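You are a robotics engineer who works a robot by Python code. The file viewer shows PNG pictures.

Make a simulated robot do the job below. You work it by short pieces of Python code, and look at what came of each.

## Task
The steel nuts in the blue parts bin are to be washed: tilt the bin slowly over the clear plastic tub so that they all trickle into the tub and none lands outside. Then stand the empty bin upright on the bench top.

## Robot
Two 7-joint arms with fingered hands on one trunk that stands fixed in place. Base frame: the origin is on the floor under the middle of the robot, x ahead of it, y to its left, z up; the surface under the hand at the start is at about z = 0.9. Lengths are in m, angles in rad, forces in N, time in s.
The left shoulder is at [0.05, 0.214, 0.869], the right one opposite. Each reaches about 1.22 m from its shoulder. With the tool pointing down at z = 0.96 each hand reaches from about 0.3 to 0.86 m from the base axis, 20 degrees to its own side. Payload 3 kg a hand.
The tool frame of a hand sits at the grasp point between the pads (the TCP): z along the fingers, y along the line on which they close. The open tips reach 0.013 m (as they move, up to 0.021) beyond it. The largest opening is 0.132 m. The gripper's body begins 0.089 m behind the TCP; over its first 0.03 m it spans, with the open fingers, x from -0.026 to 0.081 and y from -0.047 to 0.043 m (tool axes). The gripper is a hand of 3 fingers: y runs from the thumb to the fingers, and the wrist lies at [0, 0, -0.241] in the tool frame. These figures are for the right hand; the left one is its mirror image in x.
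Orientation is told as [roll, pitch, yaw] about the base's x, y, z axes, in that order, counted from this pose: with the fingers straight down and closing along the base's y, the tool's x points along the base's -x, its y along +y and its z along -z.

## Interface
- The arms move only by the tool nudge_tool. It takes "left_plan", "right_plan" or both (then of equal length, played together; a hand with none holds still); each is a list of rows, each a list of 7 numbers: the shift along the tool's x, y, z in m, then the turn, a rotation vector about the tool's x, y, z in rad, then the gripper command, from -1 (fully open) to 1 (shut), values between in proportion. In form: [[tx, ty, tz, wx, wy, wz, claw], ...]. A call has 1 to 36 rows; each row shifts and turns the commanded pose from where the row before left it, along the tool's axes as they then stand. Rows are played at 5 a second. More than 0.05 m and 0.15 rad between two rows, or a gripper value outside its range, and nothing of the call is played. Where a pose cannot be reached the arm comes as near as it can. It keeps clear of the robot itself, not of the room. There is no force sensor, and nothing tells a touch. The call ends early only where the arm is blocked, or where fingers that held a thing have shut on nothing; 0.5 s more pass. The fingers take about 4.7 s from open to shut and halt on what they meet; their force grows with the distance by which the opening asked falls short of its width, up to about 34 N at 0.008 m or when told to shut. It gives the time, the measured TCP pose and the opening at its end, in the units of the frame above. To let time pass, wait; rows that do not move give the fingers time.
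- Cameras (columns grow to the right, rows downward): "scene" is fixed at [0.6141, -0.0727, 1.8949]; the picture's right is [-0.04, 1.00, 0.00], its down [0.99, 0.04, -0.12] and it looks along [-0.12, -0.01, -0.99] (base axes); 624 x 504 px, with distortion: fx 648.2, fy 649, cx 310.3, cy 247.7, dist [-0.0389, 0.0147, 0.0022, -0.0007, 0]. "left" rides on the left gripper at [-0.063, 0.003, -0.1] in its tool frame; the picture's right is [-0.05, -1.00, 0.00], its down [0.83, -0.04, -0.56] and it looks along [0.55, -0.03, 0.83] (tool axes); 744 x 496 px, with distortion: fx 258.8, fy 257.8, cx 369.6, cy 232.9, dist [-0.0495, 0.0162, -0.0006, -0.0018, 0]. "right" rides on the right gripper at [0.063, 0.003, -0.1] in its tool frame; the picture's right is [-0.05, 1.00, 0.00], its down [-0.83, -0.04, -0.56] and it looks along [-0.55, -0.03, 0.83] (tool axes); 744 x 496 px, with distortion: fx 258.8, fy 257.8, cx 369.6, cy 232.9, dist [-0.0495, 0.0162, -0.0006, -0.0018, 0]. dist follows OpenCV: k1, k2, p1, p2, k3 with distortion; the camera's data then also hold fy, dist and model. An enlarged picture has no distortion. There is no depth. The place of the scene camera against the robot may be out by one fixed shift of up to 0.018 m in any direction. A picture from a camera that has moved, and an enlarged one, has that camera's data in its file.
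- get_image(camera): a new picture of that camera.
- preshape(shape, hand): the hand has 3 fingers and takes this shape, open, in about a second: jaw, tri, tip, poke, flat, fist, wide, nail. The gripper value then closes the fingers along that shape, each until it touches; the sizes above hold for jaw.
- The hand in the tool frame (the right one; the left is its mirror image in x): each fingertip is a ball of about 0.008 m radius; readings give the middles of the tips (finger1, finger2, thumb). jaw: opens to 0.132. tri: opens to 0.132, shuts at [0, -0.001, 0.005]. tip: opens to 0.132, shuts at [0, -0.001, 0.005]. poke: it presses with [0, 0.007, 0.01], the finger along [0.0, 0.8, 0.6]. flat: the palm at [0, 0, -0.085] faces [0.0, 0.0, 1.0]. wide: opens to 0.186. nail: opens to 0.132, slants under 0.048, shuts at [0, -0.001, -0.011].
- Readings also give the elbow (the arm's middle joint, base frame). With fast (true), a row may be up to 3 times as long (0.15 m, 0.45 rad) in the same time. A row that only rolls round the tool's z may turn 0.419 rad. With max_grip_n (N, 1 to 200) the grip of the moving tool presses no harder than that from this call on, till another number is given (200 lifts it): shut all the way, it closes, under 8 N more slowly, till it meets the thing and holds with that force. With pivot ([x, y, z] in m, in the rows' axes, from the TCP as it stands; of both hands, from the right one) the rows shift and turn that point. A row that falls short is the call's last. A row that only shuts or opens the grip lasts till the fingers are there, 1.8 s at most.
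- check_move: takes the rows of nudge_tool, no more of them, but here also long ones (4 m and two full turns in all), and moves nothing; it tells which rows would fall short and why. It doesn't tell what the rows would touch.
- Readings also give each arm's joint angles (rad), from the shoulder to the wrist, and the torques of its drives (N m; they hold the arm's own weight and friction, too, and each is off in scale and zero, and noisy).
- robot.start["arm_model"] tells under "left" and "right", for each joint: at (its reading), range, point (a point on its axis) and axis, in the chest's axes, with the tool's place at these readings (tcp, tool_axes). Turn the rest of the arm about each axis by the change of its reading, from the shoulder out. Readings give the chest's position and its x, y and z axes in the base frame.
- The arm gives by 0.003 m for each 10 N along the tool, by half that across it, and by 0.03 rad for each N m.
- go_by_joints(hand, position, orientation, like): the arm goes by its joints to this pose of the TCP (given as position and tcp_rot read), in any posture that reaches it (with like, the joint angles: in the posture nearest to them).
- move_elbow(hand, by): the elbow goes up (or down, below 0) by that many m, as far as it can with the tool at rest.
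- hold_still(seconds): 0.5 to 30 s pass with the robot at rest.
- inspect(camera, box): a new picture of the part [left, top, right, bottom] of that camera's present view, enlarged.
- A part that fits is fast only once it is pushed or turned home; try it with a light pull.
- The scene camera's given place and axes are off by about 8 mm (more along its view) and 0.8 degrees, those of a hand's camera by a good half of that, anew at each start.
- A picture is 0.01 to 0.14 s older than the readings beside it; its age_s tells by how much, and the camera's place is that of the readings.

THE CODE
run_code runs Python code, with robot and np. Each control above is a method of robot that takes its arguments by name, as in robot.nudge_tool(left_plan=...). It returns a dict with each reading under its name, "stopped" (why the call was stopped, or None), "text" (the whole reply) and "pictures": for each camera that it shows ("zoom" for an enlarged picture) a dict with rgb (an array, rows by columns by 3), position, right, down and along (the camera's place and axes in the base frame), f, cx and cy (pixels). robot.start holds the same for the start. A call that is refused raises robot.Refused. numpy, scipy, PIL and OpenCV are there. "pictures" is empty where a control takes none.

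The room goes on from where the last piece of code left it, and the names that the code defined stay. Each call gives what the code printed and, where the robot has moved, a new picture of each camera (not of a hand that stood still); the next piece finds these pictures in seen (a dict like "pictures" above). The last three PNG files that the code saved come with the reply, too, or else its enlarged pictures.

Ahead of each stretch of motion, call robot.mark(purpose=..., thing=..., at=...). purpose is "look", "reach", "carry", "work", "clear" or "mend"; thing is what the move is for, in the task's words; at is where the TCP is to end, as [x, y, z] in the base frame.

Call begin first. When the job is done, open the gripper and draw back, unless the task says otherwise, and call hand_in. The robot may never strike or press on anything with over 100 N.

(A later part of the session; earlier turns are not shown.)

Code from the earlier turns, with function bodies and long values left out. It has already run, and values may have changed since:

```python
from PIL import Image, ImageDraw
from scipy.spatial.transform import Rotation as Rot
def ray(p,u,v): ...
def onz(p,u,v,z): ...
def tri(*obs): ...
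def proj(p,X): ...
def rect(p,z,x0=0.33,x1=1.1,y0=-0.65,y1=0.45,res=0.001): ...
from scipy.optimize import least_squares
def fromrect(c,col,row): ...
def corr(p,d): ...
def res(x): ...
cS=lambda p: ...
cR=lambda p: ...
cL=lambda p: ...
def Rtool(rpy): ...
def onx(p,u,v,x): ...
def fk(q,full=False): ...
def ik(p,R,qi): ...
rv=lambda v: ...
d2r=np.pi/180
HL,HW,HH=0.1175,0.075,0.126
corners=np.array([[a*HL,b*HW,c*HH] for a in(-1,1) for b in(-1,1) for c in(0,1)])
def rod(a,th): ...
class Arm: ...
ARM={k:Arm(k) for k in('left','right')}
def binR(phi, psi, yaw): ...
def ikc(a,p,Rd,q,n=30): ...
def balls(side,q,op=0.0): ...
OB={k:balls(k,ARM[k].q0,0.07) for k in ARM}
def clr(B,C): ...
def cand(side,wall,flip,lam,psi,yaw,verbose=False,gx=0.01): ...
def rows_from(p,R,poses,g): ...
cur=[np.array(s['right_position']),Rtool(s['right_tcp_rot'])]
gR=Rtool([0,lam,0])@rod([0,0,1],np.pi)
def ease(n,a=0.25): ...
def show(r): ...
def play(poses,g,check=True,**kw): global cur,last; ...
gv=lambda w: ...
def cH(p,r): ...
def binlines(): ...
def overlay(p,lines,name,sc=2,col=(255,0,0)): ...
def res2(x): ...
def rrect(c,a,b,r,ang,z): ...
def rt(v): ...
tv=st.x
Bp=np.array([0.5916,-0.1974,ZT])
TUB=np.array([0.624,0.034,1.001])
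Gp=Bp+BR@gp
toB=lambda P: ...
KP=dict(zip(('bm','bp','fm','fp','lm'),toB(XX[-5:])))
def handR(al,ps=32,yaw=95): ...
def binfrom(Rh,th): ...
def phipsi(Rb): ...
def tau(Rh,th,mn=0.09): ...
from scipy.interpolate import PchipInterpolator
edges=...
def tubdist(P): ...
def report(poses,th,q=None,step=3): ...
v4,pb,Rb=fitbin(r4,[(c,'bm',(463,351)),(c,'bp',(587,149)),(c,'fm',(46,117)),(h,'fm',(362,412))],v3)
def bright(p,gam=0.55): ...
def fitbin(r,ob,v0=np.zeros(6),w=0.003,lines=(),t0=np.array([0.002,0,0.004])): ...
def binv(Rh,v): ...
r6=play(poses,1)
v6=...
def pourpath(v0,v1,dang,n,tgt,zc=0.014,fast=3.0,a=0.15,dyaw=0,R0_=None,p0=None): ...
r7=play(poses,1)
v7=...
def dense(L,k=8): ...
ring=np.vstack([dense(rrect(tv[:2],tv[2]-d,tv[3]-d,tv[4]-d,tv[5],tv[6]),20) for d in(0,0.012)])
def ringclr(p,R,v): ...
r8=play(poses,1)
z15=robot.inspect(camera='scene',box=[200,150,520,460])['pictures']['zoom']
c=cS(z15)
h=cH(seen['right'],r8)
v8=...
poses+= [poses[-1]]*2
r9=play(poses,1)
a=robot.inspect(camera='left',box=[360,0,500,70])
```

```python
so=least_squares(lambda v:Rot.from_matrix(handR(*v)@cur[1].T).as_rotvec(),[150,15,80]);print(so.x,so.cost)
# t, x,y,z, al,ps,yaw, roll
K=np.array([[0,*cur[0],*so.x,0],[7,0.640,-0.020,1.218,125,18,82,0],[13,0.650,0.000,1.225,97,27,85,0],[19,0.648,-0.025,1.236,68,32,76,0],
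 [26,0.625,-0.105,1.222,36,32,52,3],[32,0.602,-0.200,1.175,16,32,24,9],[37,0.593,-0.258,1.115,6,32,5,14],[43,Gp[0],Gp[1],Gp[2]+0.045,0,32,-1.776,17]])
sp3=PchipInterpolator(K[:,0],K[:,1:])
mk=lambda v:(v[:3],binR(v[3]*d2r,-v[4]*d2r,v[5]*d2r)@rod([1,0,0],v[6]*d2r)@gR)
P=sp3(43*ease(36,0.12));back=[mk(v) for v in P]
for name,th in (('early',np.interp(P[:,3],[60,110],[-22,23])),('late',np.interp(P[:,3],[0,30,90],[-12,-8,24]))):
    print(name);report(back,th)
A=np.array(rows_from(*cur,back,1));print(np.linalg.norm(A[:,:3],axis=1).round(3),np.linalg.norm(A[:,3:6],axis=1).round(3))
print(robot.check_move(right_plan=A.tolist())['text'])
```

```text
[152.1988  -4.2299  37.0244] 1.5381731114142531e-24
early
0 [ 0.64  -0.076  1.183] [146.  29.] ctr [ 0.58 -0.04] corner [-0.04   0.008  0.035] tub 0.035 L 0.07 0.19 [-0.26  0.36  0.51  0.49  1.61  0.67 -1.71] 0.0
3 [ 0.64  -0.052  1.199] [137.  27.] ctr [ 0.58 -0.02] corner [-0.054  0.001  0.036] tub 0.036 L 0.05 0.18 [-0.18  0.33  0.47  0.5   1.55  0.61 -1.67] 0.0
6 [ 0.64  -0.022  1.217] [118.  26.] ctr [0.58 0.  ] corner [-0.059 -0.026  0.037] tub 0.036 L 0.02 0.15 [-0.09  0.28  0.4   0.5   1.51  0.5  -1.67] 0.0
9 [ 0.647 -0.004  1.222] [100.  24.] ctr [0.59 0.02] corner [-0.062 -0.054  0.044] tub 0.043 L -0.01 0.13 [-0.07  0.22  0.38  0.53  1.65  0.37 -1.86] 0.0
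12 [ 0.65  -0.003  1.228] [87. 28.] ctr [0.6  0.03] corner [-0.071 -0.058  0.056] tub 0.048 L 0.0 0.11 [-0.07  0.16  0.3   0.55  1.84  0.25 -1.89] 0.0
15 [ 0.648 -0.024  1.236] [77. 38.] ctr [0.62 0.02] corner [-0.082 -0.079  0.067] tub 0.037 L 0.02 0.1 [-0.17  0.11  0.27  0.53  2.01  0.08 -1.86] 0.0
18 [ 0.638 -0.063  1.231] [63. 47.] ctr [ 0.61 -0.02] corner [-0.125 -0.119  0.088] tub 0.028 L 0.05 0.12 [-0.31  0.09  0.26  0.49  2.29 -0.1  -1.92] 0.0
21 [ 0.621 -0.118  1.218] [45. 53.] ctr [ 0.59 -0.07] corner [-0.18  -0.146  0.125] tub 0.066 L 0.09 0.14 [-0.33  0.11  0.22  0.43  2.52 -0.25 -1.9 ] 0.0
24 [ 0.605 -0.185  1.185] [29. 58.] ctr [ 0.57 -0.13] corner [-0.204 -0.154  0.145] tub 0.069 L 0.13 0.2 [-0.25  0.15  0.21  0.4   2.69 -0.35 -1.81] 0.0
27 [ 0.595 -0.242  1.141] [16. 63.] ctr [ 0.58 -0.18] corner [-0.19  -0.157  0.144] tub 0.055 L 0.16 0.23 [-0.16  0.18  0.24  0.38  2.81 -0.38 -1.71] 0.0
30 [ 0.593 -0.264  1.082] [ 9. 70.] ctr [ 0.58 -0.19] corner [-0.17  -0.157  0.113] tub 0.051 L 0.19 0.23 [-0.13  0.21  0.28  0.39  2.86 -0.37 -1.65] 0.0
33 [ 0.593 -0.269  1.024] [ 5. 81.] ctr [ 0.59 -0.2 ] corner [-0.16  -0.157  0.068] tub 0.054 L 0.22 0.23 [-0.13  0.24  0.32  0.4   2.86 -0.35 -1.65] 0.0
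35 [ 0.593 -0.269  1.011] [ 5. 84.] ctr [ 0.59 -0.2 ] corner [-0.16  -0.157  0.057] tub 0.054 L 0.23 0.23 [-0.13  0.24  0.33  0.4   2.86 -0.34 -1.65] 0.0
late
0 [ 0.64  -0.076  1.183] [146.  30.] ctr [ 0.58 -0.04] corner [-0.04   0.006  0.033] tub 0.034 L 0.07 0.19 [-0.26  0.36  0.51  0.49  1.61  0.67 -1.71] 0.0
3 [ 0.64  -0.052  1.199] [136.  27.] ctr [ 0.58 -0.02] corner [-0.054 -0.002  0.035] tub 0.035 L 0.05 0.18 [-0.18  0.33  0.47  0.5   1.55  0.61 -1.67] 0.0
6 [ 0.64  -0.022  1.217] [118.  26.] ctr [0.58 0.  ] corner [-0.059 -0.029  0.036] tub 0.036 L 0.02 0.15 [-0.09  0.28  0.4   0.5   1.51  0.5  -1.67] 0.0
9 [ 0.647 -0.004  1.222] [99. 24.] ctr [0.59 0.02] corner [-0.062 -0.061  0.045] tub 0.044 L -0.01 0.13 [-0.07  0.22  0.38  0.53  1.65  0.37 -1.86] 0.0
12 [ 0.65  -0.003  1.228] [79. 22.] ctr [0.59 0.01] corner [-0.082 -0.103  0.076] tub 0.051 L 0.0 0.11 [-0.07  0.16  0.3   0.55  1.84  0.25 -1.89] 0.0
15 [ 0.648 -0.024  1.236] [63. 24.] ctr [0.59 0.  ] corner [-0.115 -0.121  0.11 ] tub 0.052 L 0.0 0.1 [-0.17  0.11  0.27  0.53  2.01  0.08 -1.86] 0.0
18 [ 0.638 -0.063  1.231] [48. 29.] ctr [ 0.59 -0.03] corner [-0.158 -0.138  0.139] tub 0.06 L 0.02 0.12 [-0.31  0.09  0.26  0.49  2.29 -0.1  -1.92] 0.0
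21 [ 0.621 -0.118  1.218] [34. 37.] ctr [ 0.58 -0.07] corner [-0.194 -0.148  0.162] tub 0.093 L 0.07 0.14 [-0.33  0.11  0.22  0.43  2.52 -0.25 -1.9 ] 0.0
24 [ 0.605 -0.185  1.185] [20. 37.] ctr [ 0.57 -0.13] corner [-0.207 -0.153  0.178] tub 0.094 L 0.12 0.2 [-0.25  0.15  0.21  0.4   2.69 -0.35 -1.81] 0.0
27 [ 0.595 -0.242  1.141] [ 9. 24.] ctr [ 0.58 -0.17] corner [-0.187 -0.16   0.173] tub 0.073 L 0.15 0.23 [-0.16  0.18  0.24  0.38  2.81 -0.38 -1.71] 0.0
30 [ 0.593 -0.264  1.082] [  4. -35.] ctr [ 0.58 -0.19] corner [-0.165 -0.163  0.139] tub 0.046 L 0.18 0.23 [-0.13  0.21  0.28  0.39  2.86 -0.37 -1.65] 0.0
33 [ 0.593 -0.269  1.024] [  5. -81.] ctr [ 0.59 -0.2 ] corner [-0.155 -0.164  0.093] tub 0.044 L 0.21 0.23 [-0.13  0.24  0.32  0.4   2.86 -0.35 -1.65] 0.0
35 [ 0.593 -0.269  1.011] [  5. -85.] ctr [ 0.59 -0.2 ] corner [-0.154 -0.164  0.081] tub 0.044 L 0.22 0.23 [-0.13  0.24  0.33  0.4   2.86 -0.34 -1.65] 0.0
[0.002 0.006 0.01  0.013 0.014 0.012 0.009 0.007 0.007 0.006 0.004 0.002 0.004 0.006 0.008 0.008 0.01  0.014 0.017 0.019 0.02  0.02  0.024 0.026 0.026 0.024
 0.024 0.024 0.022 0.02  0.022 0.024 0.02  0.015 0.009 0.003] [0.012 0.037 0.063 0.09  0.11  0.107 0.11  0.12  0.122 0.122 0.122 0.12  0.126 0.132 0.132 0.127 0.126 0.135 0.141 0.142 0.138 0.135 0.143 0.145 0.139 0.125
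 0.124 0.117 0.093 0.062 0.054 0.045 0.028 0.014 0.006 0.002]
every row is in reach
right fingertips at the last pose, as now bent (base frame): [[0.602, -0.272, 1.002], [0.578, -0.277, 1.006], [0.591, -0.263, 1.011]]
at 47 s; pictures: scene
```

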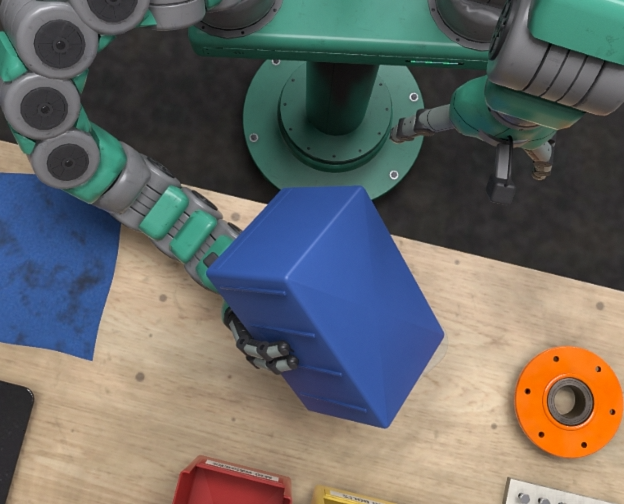

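```python
for rr,vv in((r6,v6),(r7,v7),(r8,v8)):
    pb,Rb=binv(Rtool(rr['right_tcp_rot']),vv);E=np.array(rr['right_position'])+pb+edges@Rb.T
    D=np.linalg.norm(E[:,None]-OB['left'][None,:6,:3],axis=2).min(0);print(D.round(3),rr['left_position'],rr['left_fingertips'])
from scipy.spatial.transform import RotationSpline
keys=[(0,cur[0],cur[1]),(7,[0.660,-0.045,1.215],handR(125,22,92)),(13,[0.672,-0.018,1.226],handR(97,29,96)),(19,[0.670,-0.025,1.236],handR(68,32,88)),
 (26,[0.638,-0.095,1.222],handR(37,32,62)),(32,[0.606,-0.195,1.178],mk([0,0,0,17,32,32,7])[1]),(38,[0.594,-0.260,1.110],mk([0,0,0,5,32,6,14])[1]),(44,Gp+[0,0,0.045],mk([0,0,0,0,32,-1.776,17])[1])]
tk=[k[0] for k in keys];spP=PchipInterpolator(tk,np.array([k[1] for k in keys]));spR=RotationSpline(tk,Rot.from_matrix([k[2] for k in keys]))
ts=44*ease(36,0.1);back=[(spP(t),spR(t).as_matrix()) for t in ts]
def report2(poses,vs,step=3):
    a=ARM['right'];q=np.array(last['right_joint angles'])
    for i,((p,R),v) in enumerate(zip(poses,vs)):
        q,e=a.ik(p,R,q)
        if i%step==0 or i==len(poses)-1:
            pb,Rb=binv(R,v);E=p+pb+edges@Rb.T
            print(i,p.round(3),np.round(phipsi(Rb)),'corner',(p+pb+Rb@KP['fp']-TUB).round(3),'tub',tubdist(E).round(3),'low',E[:,2].min().round(3),'L',clr(np.c_[E,np.zeros(len(E))],OB['left']).round(2),q.round(2),round(e,3))
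for a_,b_ in((8,22),(14,36)):
    report2(back,[v8+(v4-v8)*np.clip((t-a_)/(b_-a_),0,1) for t in ts])
A=np.array(rows_from(*cur,back,1));print(np.linalg.norm(A[:,:3],axis=1).round(3),np.linalg.norm(A[:,3:6],axis=1).round(3))
print(robot.check_move(right_plan=A.tolist())['text'])
```

```text
[0.091 0.084 0.121 0.166 0.211 0.128] [0.4251, 0.0987, 1.2473] [[-0.012, 0.0743, 0.005], [0.0124, 0.0739, 0.0052], [0.0004, -0.0749, 0.0048]]
[0.066 0.06  0.085 0.131 0.177 0.091] [0.4251, 0.0987, 1.2473] [[-0.012, 0.0743, 0.005], [0.0124, 0.0739, 0.0052], [0.0004, -0.0749, 0.0048]]
[0.131 0.06  0.103 0.153 0.204 0.13 ] [0.4251, 0.0987, 1.2473] [[-0.012, 0.0743, 0.005], [0.0124, 0.0739, 0.0052], [0.0004, -0.0749, 0.0048]]
0 [ 0.641 -0.077  1.183] [137.  38.] corner [-0.008 -0.01   0.014] tub 0.014 low 1.015 L 0.04 [-0.26  0.35  0.5   0.49  1.61  0.67 -1.71] 0.0
3 [ 0.65  -0.064  1.199] [124.  39.] corner [-0.005 -0.038  0.012] tub 0.011 low 1.012 L 0.04 [-0.15  0.33  0.45  0.47  1.54  0.61 -1.63] 0.0
6 [ 0.66  -0.045  1.215] [106.  39.] corner [ 0.002 -0.084  0.019] tub 0.018 low 1.019 L 0.04 [-0.04  0.28  0.36  0.44  1.46  0.52 -1.47] 0.0
9 [ 0.67  -0.022  1.223] [94. 36.] corner [-0.006 -0.092  0.034] tub 0.033 low 1.034 L 0.03 [ 0.02  0.23  0.28  0.43  1.42  0.43 -1.37] 0.0
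12 [ 0.672 -0.019  1.231] [83. 36.] corner [-0.027 -0.103  0.054] tub 0.037 low 1.038 L 0.04 [ 0.11  0.17  0.14  0.41  1.33  0.35 -1.07] 0.0
15 [ 0.67  -0.026  1.236] [73. 41.] corner [-0.054 -0.11   0.072] tub 0.035 low 1.036 L 0.03 [ 0.25  0.11 -0.09  0.33  1.13  0.36 -0.39] 0.0
18 [ 0.653 -0.061  1.23 ] [63. 48.] corner [-0.101 -0.135  0.085] tub 0.026 low 1.027 L 0.06 [ 0.36  0.07 -0.25  0.25  0.89  0.44  0.26] 0.0
21 [ 0.63  -0.116  1.215] [47. 55.] corner [-0.164 -0.162  0.115] tub 0.058 low 1.028 L 0.09 [ 0.41  0.08 -0.3   0.18  0.69  0.56  0.73] 0.0
24 [ 0.608 -0.188  1.183] [30. 60.] corner [-0.202 -0.174  0.135] tub 0.063 low 1.025 L 0.14 [ 0.46  0.13 -0.27  0.13  0.56  0.67  1.03] 0.0
27 [ 0.597 -0.242  1.141] [17. 64.] corner [-0.192 -0.167  0.138] tub 0.051 low 1.017 L 0.17 [ 0.11  0.18 -0.    0.16  0.1   0.68  1.22] 0.008
30 [ 0.594 -0.264  1.087] [10. 71.] corner [-0.169 -0.16   0.111] tub 0.054 low 0.986 L 0.19 [ 0.22  0.21 -0.    0.17  0.21  0.68  1.35] 0.003
33 [ 0.593 -0.269  1.025] [ 6. 79.] corner [-0.159 -0.158  0.062] tub 0.057 low 0.937 L 0.23 [0.24 0.24 0.01 0.18 0.22 0.65 1.36] 0.0
35 [ 0.593 -0.269  1.011] [ 5. 83.] corner [-0.157 -0.157  0.051] tub 0.057 low 0.925 L 0.23 [0.24 0.25 0.01 0.18 0.23 0.64 1.36] 0.0
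0 [ 0.641 -0.077  1.183] [137.  38.] corner [-0.008 -0.01   0.014] tub 0.014 low 1.015 L 0.04 [-0.26  0.35  0.5   0.49  1.61  0.67 -1.71] 0.0
3 [ 0.65  -0.064  1.199] [124.  39.] corner [-0.005 -0.038  0.012] tub 0.011 low 1.012 L 0.04 [-0.15  0.33  0.45  0.47  1.54  0.61 -1.63] 0.0
6 [ 0.66  -0.045  1.215] [106.  39.] corner [ 0.002 -0.084  0.019] tub 0.018 low 1.019 L 0.04 [-0.04  0.28  0.36  0.44  1.46  0.52 -1.47] 0.0
9 [ 0.67  -0.022  1.223] [86. 37.] corner [ 0.003 -0.123  0.04 ] tub 0.031 low 1.032 L 0.04 [ 0.02  0.23  0.28  0.43  1.42  0.43 -1.37] 0.0
12 [ 0.672 -0.019  1.231] [69. 34.] corner [-0.021 -0.164  0.08 ] tub 0.032 low 1.033 L 0.04 [ 0.11  0.17  0.14  0.41  1.33  0.35 -1.07] 0.0
15 [ 0.67  -0.026  1.236] [55. 33.] corner [-0.064 -0.177  0.119] tub 0.045 low 1.046 L 0.03 [ 0.25  0.11 -0.09  0.33  1.13  0.36 -0.39] 0.0
18 [ 0.653 -0.061  1.23 ] [42. 36.] corner [-0.127 -0.185  0.147] tub 0.07 low 1.053 L 0.02 [ 0.36  0.07 -0.25  0.25  0.89  0.44  0.26] 0.0
21 [ 0.63  -0.116  1.215] [31. 42.] corner [-0.183 -0.182  0.166] tub 0.096 low 1.057 L 0.06 [ 0.41  0.08 -0.3   0.18  0.69  0.56  0.73] 0.0
24 [ 0.608 -0.188  1.183] [22. 51.] corner [-0.209 -0.181  0.163] tub 0.082 low 1.046 L 0.13 [ 0.46  0.13 -0.27  0.13  0.56  0.67  1.03] 0.0
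27 [ 0.597 -0.242  1.141] [17. 63.] corner [-0.193 -0.168  0.141] tub 0.051 low 1.019 L 0.17 [ 0.11  0.18 -0.    0.16  0.1   0.68  1.22] 0.008
30 [ 0.594 -0.264  1.087] [10. 71.] corner [-0.169 -0.16   0.111] tub 0.054 low 0.986 L 0.19 [ 0.22  0.21 -0.    0.17  0.21  0.68  1.35] 0.003
33 [ 0.593 -0.269  1.025] [ 6. 79.] corner [-0.159 -0.158  0.062] tub 0.057 low 0.937 L 0.23 [0.24 0.24 0.01 0.18 0.22 0.65 1.36] 0.0
35 [ 0.593 -0.269  1.011] [ 5. 83.] corner [-0.157 -0.157  0.051] tub 0.057 low 0.925 L 0.23 [0.24 0.25 0.01 0.18 0.23 0.64 1.36] 0.0
[0.002 0.005 0.008 0.01  0.01  0.009 0.008 0.009 0.009 0.008 0.005 0.003 0.003 0.003 0.003 0.003 0.008 0.014 0.018 0.019 0.019 0.023 0.027 0.028 0.026 0.023
 0.024 0.023 0.021 0.019 0.02  0.022 0.023 0.017 0.011 0.004] [0.015 0.046 0.078 0.109 0.112 0.111 0.11  0.111 0.114 0.117 0.12  0.121 0.121 0.122 0.124 0.127 0.132 0.136 0.139 0.141 0.143 0.145 0.146 0.145 0.144 0.142
 0.136 0.125 0.107 0.082 0.056 0.038 0.03  0.022 0.015 0.006]
every row is in reach
right fingertips at the last pose, as now bent (base frame): [[0.602, -0.272, 1.003], [0.578, -0.277, 1.006], [0.591, -0.263, 1.011]]
at 47 s; pictures: scene
```

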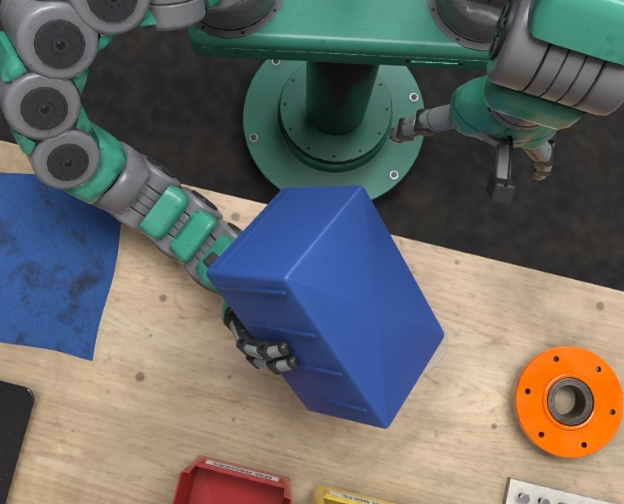

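```python
keys[1]=(7,[0.664,-0.018,1.222],keys[1][2]);keys[2]=(13,[0.680,0.008,1.228],keys[2][2]);keys[3]=(19,[0.678,-0.015,1.236],keys[3][2]);keys[4]=(26,[0.642,-0.098,1.220],keys[4][2])
spP=PchipInterpolator(tk,np.array([k[1] for k in keys]));back=[(spP(t),spR(t).as_matrix()) for t in ts]
for a_,b_ in((8,22),(14,36)):
    m=[]
    for (p,R),t in zip(back,ts):
        pb,Rb=binv(R,v8+(v4-v8)*np.clip((t-a_)/(b_-a_),0,1));E=p+pb+edges@Rb.T;m.append((tubdist(E),clr(np.c_[E,np.zeros(len(E))],OB['left'])))
    m=np.min(m,0);print(m);assert m[0]>0.012 and m[1]>0.02
robot.mark(purpose='carry',thing='empty blue parts bin',at=[float(v) for v in Gp])
r10=play(back,1)
z17=robot.inspect(camera='scene',box=[120,190,300,410])['pictures']['zoom']
z18=robot.inspect(camera='scene',box=[280,240,470,430])['pictures']['zoom']
```

```text
[0.014  0.0254]
[0.014  0.0267]
rows 36 max step 0.0273 0.146
every row is in reach
stopped None
clock 54.7
right_position [0.5909, -0.27, 1.0115]
right_tcp_rot [-0.3, -0.201, -3.114]
right_gripper_width 0.0011
right_fingertips [[0.0127, 0.005, 0.0033], [-0.0117, 0.0058, 0.0025], [-0.0001, -0.009, 0.0052]]
right_joint angles [0.695, 0.19, -0.309, 0.236, 0.721, 0.609, 1.248]
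right_joint torques [0.64, -16.15, 7.47, -3.79, 0.75, 0.8, -0.21]
err [-0.0025 -0.0007  0.0005] [-0.0029  0.0008 -0.0029]
at 55 s; pictures: scene, right, 065_zoom.png, 066_zoom.png
```

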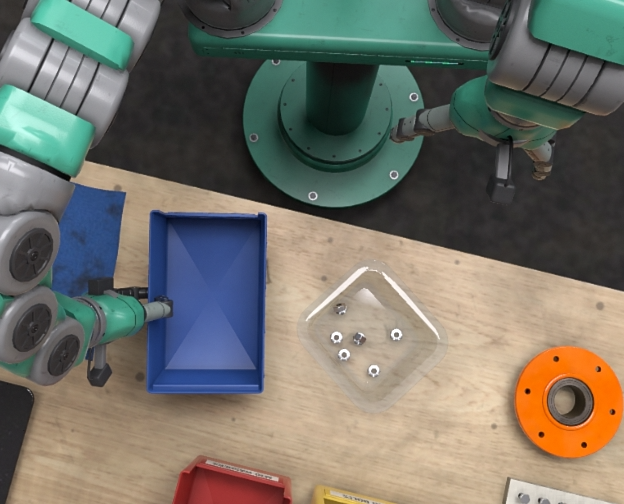

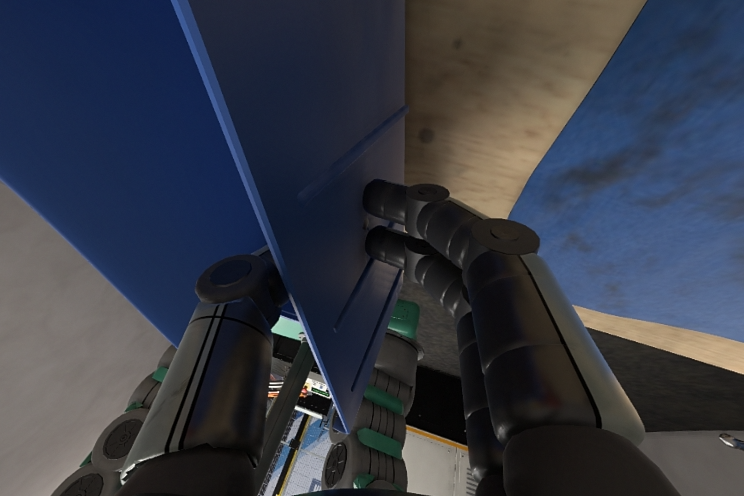

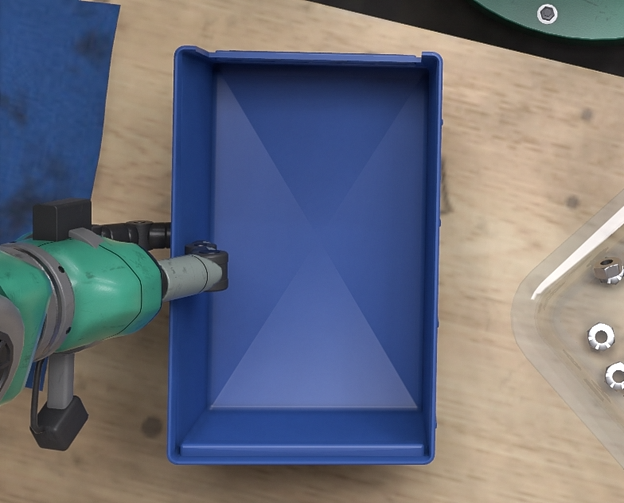

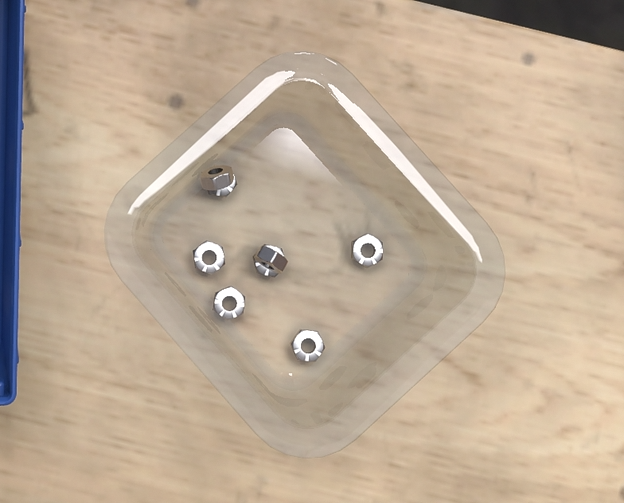

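```python
c=cS(z17);h=cH(seen['right'],r10)
v10,pb,Rb=fitbin(r10,[(c,'bm',(169,462)),(c,'bp',(433,462)),(c,'fm',(176,48)),(c,'fp',(441,54)),(c,'lm',(209,52)),(c,'lp',(422,57)),(c,'flbp',(418,409)),(c,'flbm',(211,408)),(h,'fm',(349,434))],v4,
  lines=[(h,'rimm',(179,0)),(h,'rimm',(268,240)),(h,'rimp',(0,179)),(h,'rimp',(170,340))])
print(pb,Rot.from_matrix(Rb).as_euler('xyz',degrees=True));pb10,Rb10=pb,Rb
a=robot.inspect(camera='scene',box=[310,295,410,380])['pictures']['zoom']
Image.fromarray(a['rgb']).resize((1248,1006),Image.BICUBIC).save('n.png')
```

```text
in-hand shift [0.0016 0.0004 0.0067] rot deg [-21.6928  -7.6309   1.7112] scene sh [-0.0005  0.001 ] res [-0.4  0.2  0.3  0.4  0.4 -0.7 -0.4 -0.2  0.6  1.1 -0.8  1.2  0.8 -1.  -0.7 -0.9  0.1 -0.1  0.7 -0.1  0.4  0.1 -0.1  0.4  0.9 -0.2  0.3]
corner [-0.1505 -0.1545  0.0682] lip [-0.1552 -0.1701  0.0124] phi,psi [  8.6 148.2] az 34.0 low z 0.9136
[ 0.5766 -0.201   0.9344] [-4.5468  7.2808  1.6785]
at 55 s; pictures: n.png
```

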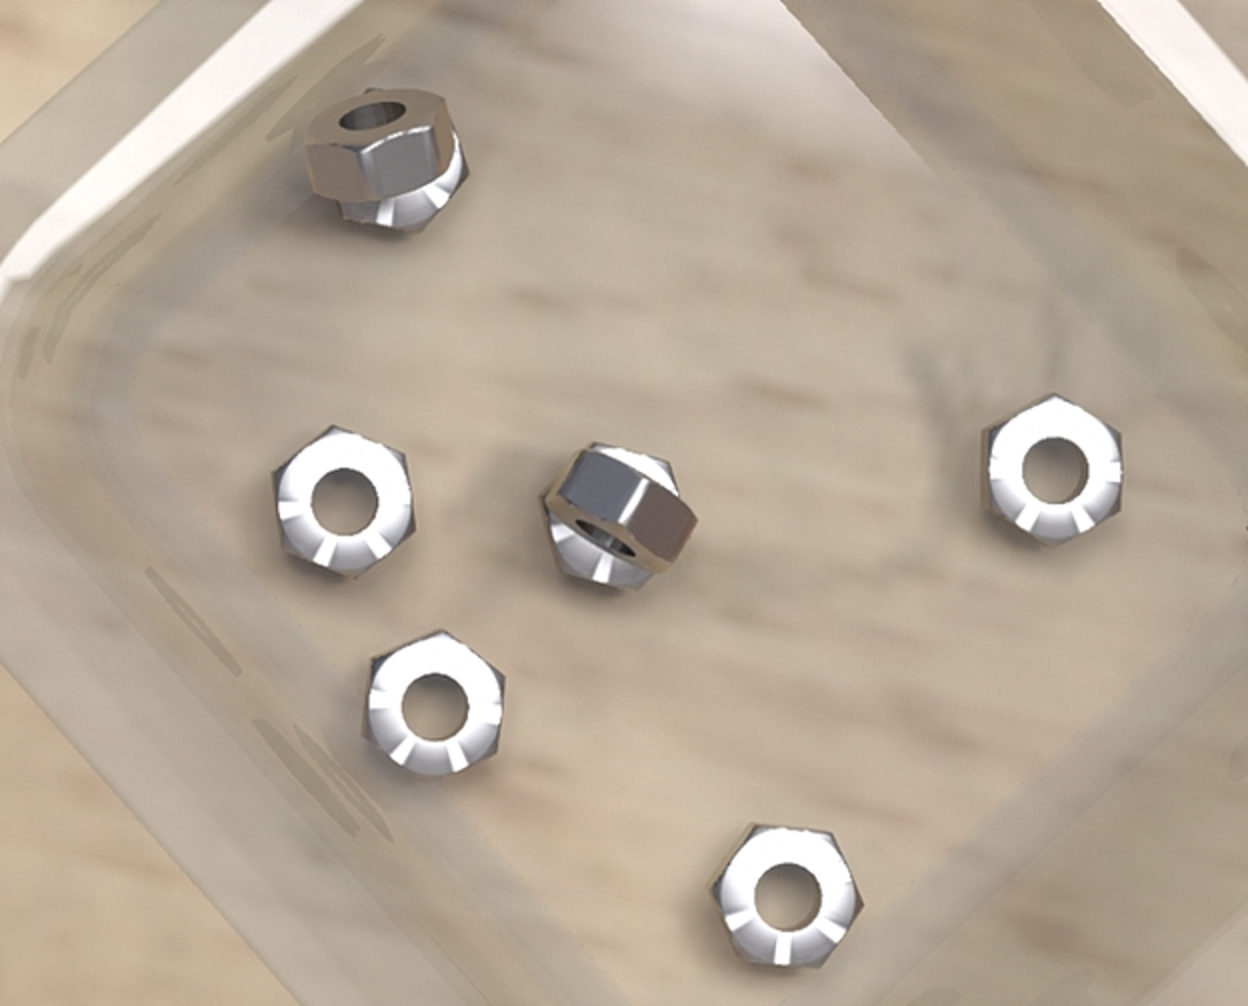

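```python
Rh=rod([0,0,1],-0.02)@gR@rv(v10[3:]).T;pbo,Rbo=binv(Rh,v10);pt=Bp-pbo+[0,0,-0.0005];print(pt,Rot.from_matrix(Rbo).as_euler('xyz',degrees=True))
w=Rot.from_matrix(Rh@cur[1].T).as_rotvec();p0,R0c=cur
poses=[(p0+(pt-p0)*u,rv(w*min(1,u/0.8))@R0c) for u in ease(10,0.4)]
print([round((p+binv(R,v10)[0]+corners@binv(R,v10)[1].T)[:,2].min(),4) for p,R in poses])
robot.mark(purpose='carry',thing='empty blue parts bin',at=[float(v) for v in pt])
r11=play(poses,1)
z19=robot.inspect(camera='scene',box=[120,190,300,410])['pictures']['zoom']
```

```text
[ 0.5925 -0.2728  0.9718] [ 0.      0.     -1.1459]
[np.float64(0.9134), np.float64(0.9128), np.float64(0.9119), np.float64(0.9107), np.float64(0.9094), np.float64(0.9082), np.float64(0.9069), np.float64(0.9028), np.float64(0.9003), np.float64(0.8995)]
rows 10 max step 0.0066 0.033
every row is in reach
stopped None
clock 57.1
right_position [0.5906, -0.2732, 0.9734]
right_tcp_rot [-0.376, -0.075, 3.127]
right_gripper_width 0.0011
right_fingertips [[0.0127, 0.005, 0.0033], [-0.0116, 0.0048, 0.0032], [-0.0004, -0.0096, 0.0039]]
right_joint angles [0.634, 0.168, -0.269, 0.323, 0.782, 0.518, 1.072]
right_joint torques [1.09, -10.32, 3.65, 0.12, 0.36, 0.03, -0.16]
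err [-0.0019 -0.0004  0.0016] [-0.0038  0.0012  0.0015]
at 57 s; pictures: scene, right, 071_zoom.png
```

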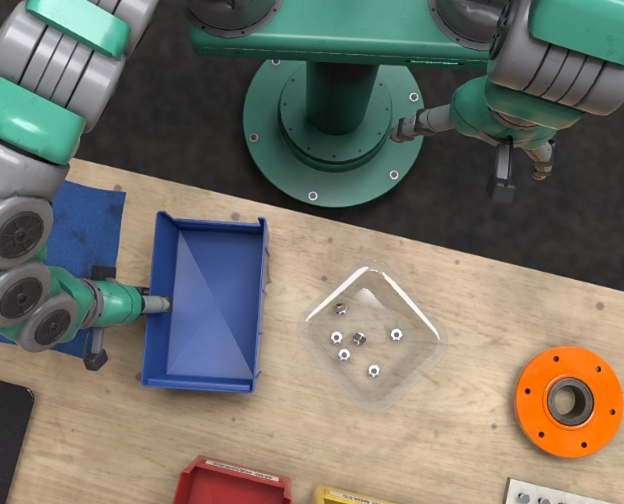

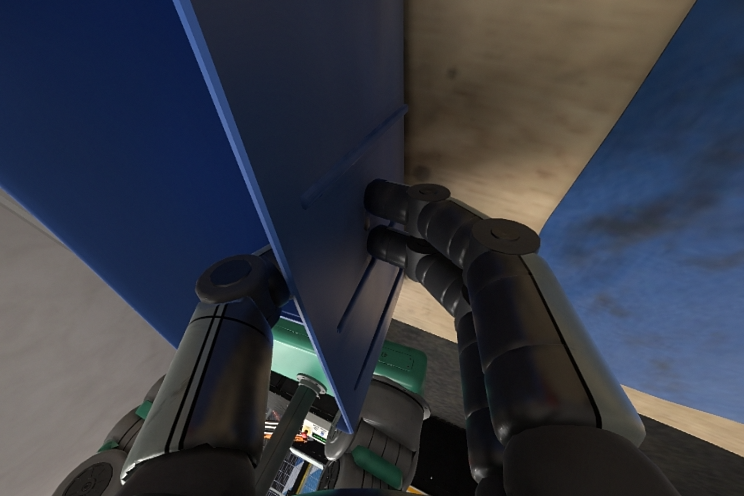

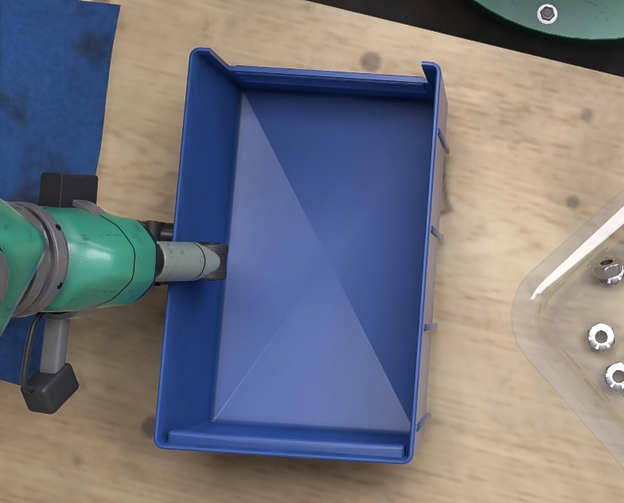

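```python
p0,R0c=cur;pe=np.array([0.545,-0.300,1.150]);Re=rod([0,0,1],-0.02)@Rtool([0.15,-0.1,0])@rod([0,0,1],np.pi)
w=Rot.from_matrix(Re@R0c.T).as_rotvec();poses=[(p0,R0c)];g=[gv(0.045)]
n=15
for i,u in enumerate(ease(n,0.3)):
    k=np.clip((u-0.35)/0.65,0,1)**1.5
    poses.append((np.r_[p0[:2]+(pe-p0)[:2]*k,p0[2]+(pe[2]-p0[2])*u],rv(w*k)@R0c));g.append(gv(0.045+(0.132-0.045)*(i+1)/n))
robot.mark(purpose='clear',thing='empty blue parts bin',at=[float(v) for v in pe])
r12=play(poses,np.clip(g,-1,1))
z20=robot.inspect(camera='scene',box=[120,190,470,430])['pictures']['zoom']
```

```text
rows 16 max step 0.0195 0.051
every row is in reach
stopped None
clock 62.0
right_position [0.5422, -0.3009, 1.1497]
right_tcp_rot [-0.151, 0.1, 3.116]
right_gripper_width 0.1317
right_fingertips [[0.0124, 0.075, 0.0056], [-0.0123, 0.0743, 0.0046], [-0.0005, -0.0747, 0.003]]
right_joint angles [0.712, 0.051, -0.26, 0.298, 0.705, 0.576, 1.093]
right_joint torques [0.28, -9.35, 5.36, -2.48, 0.33, -0.06, -0.15]
err [-0.0028 -0.0009 -0.0003] [ 0.001  -0.     -0.0055]
at 62 s; pictures: scene, right, 075_zoom.png
```

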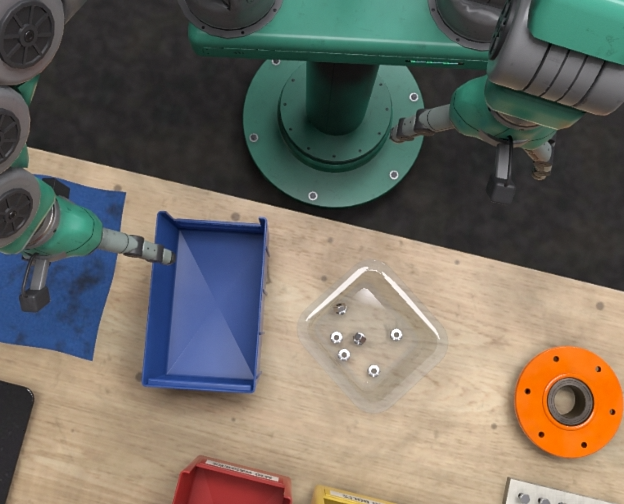

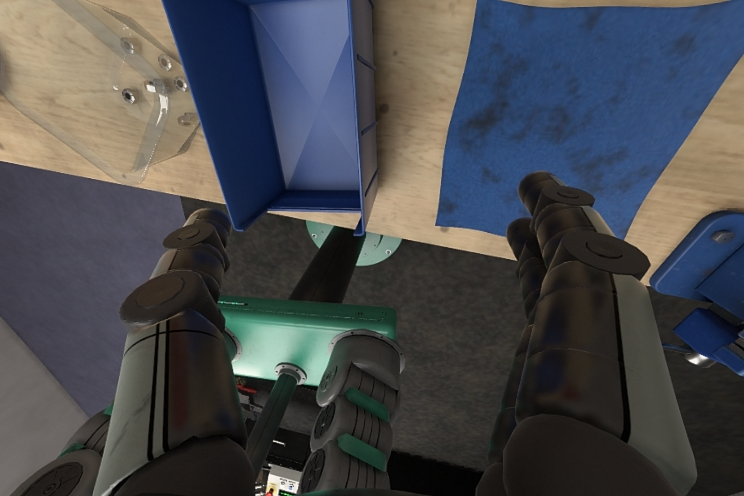

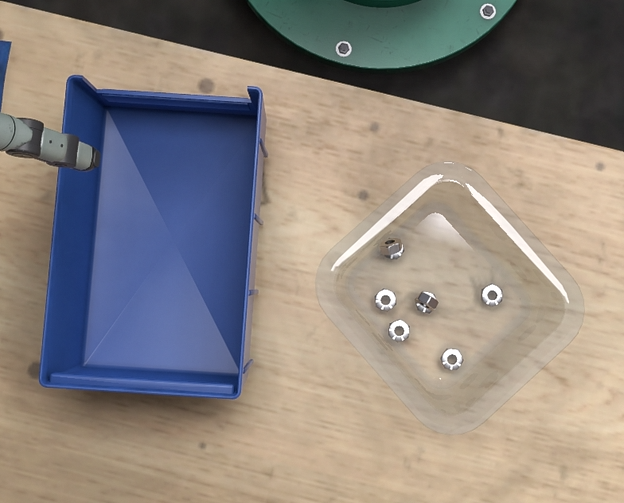

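Request:
hand_in()

```text
Handed in.
```

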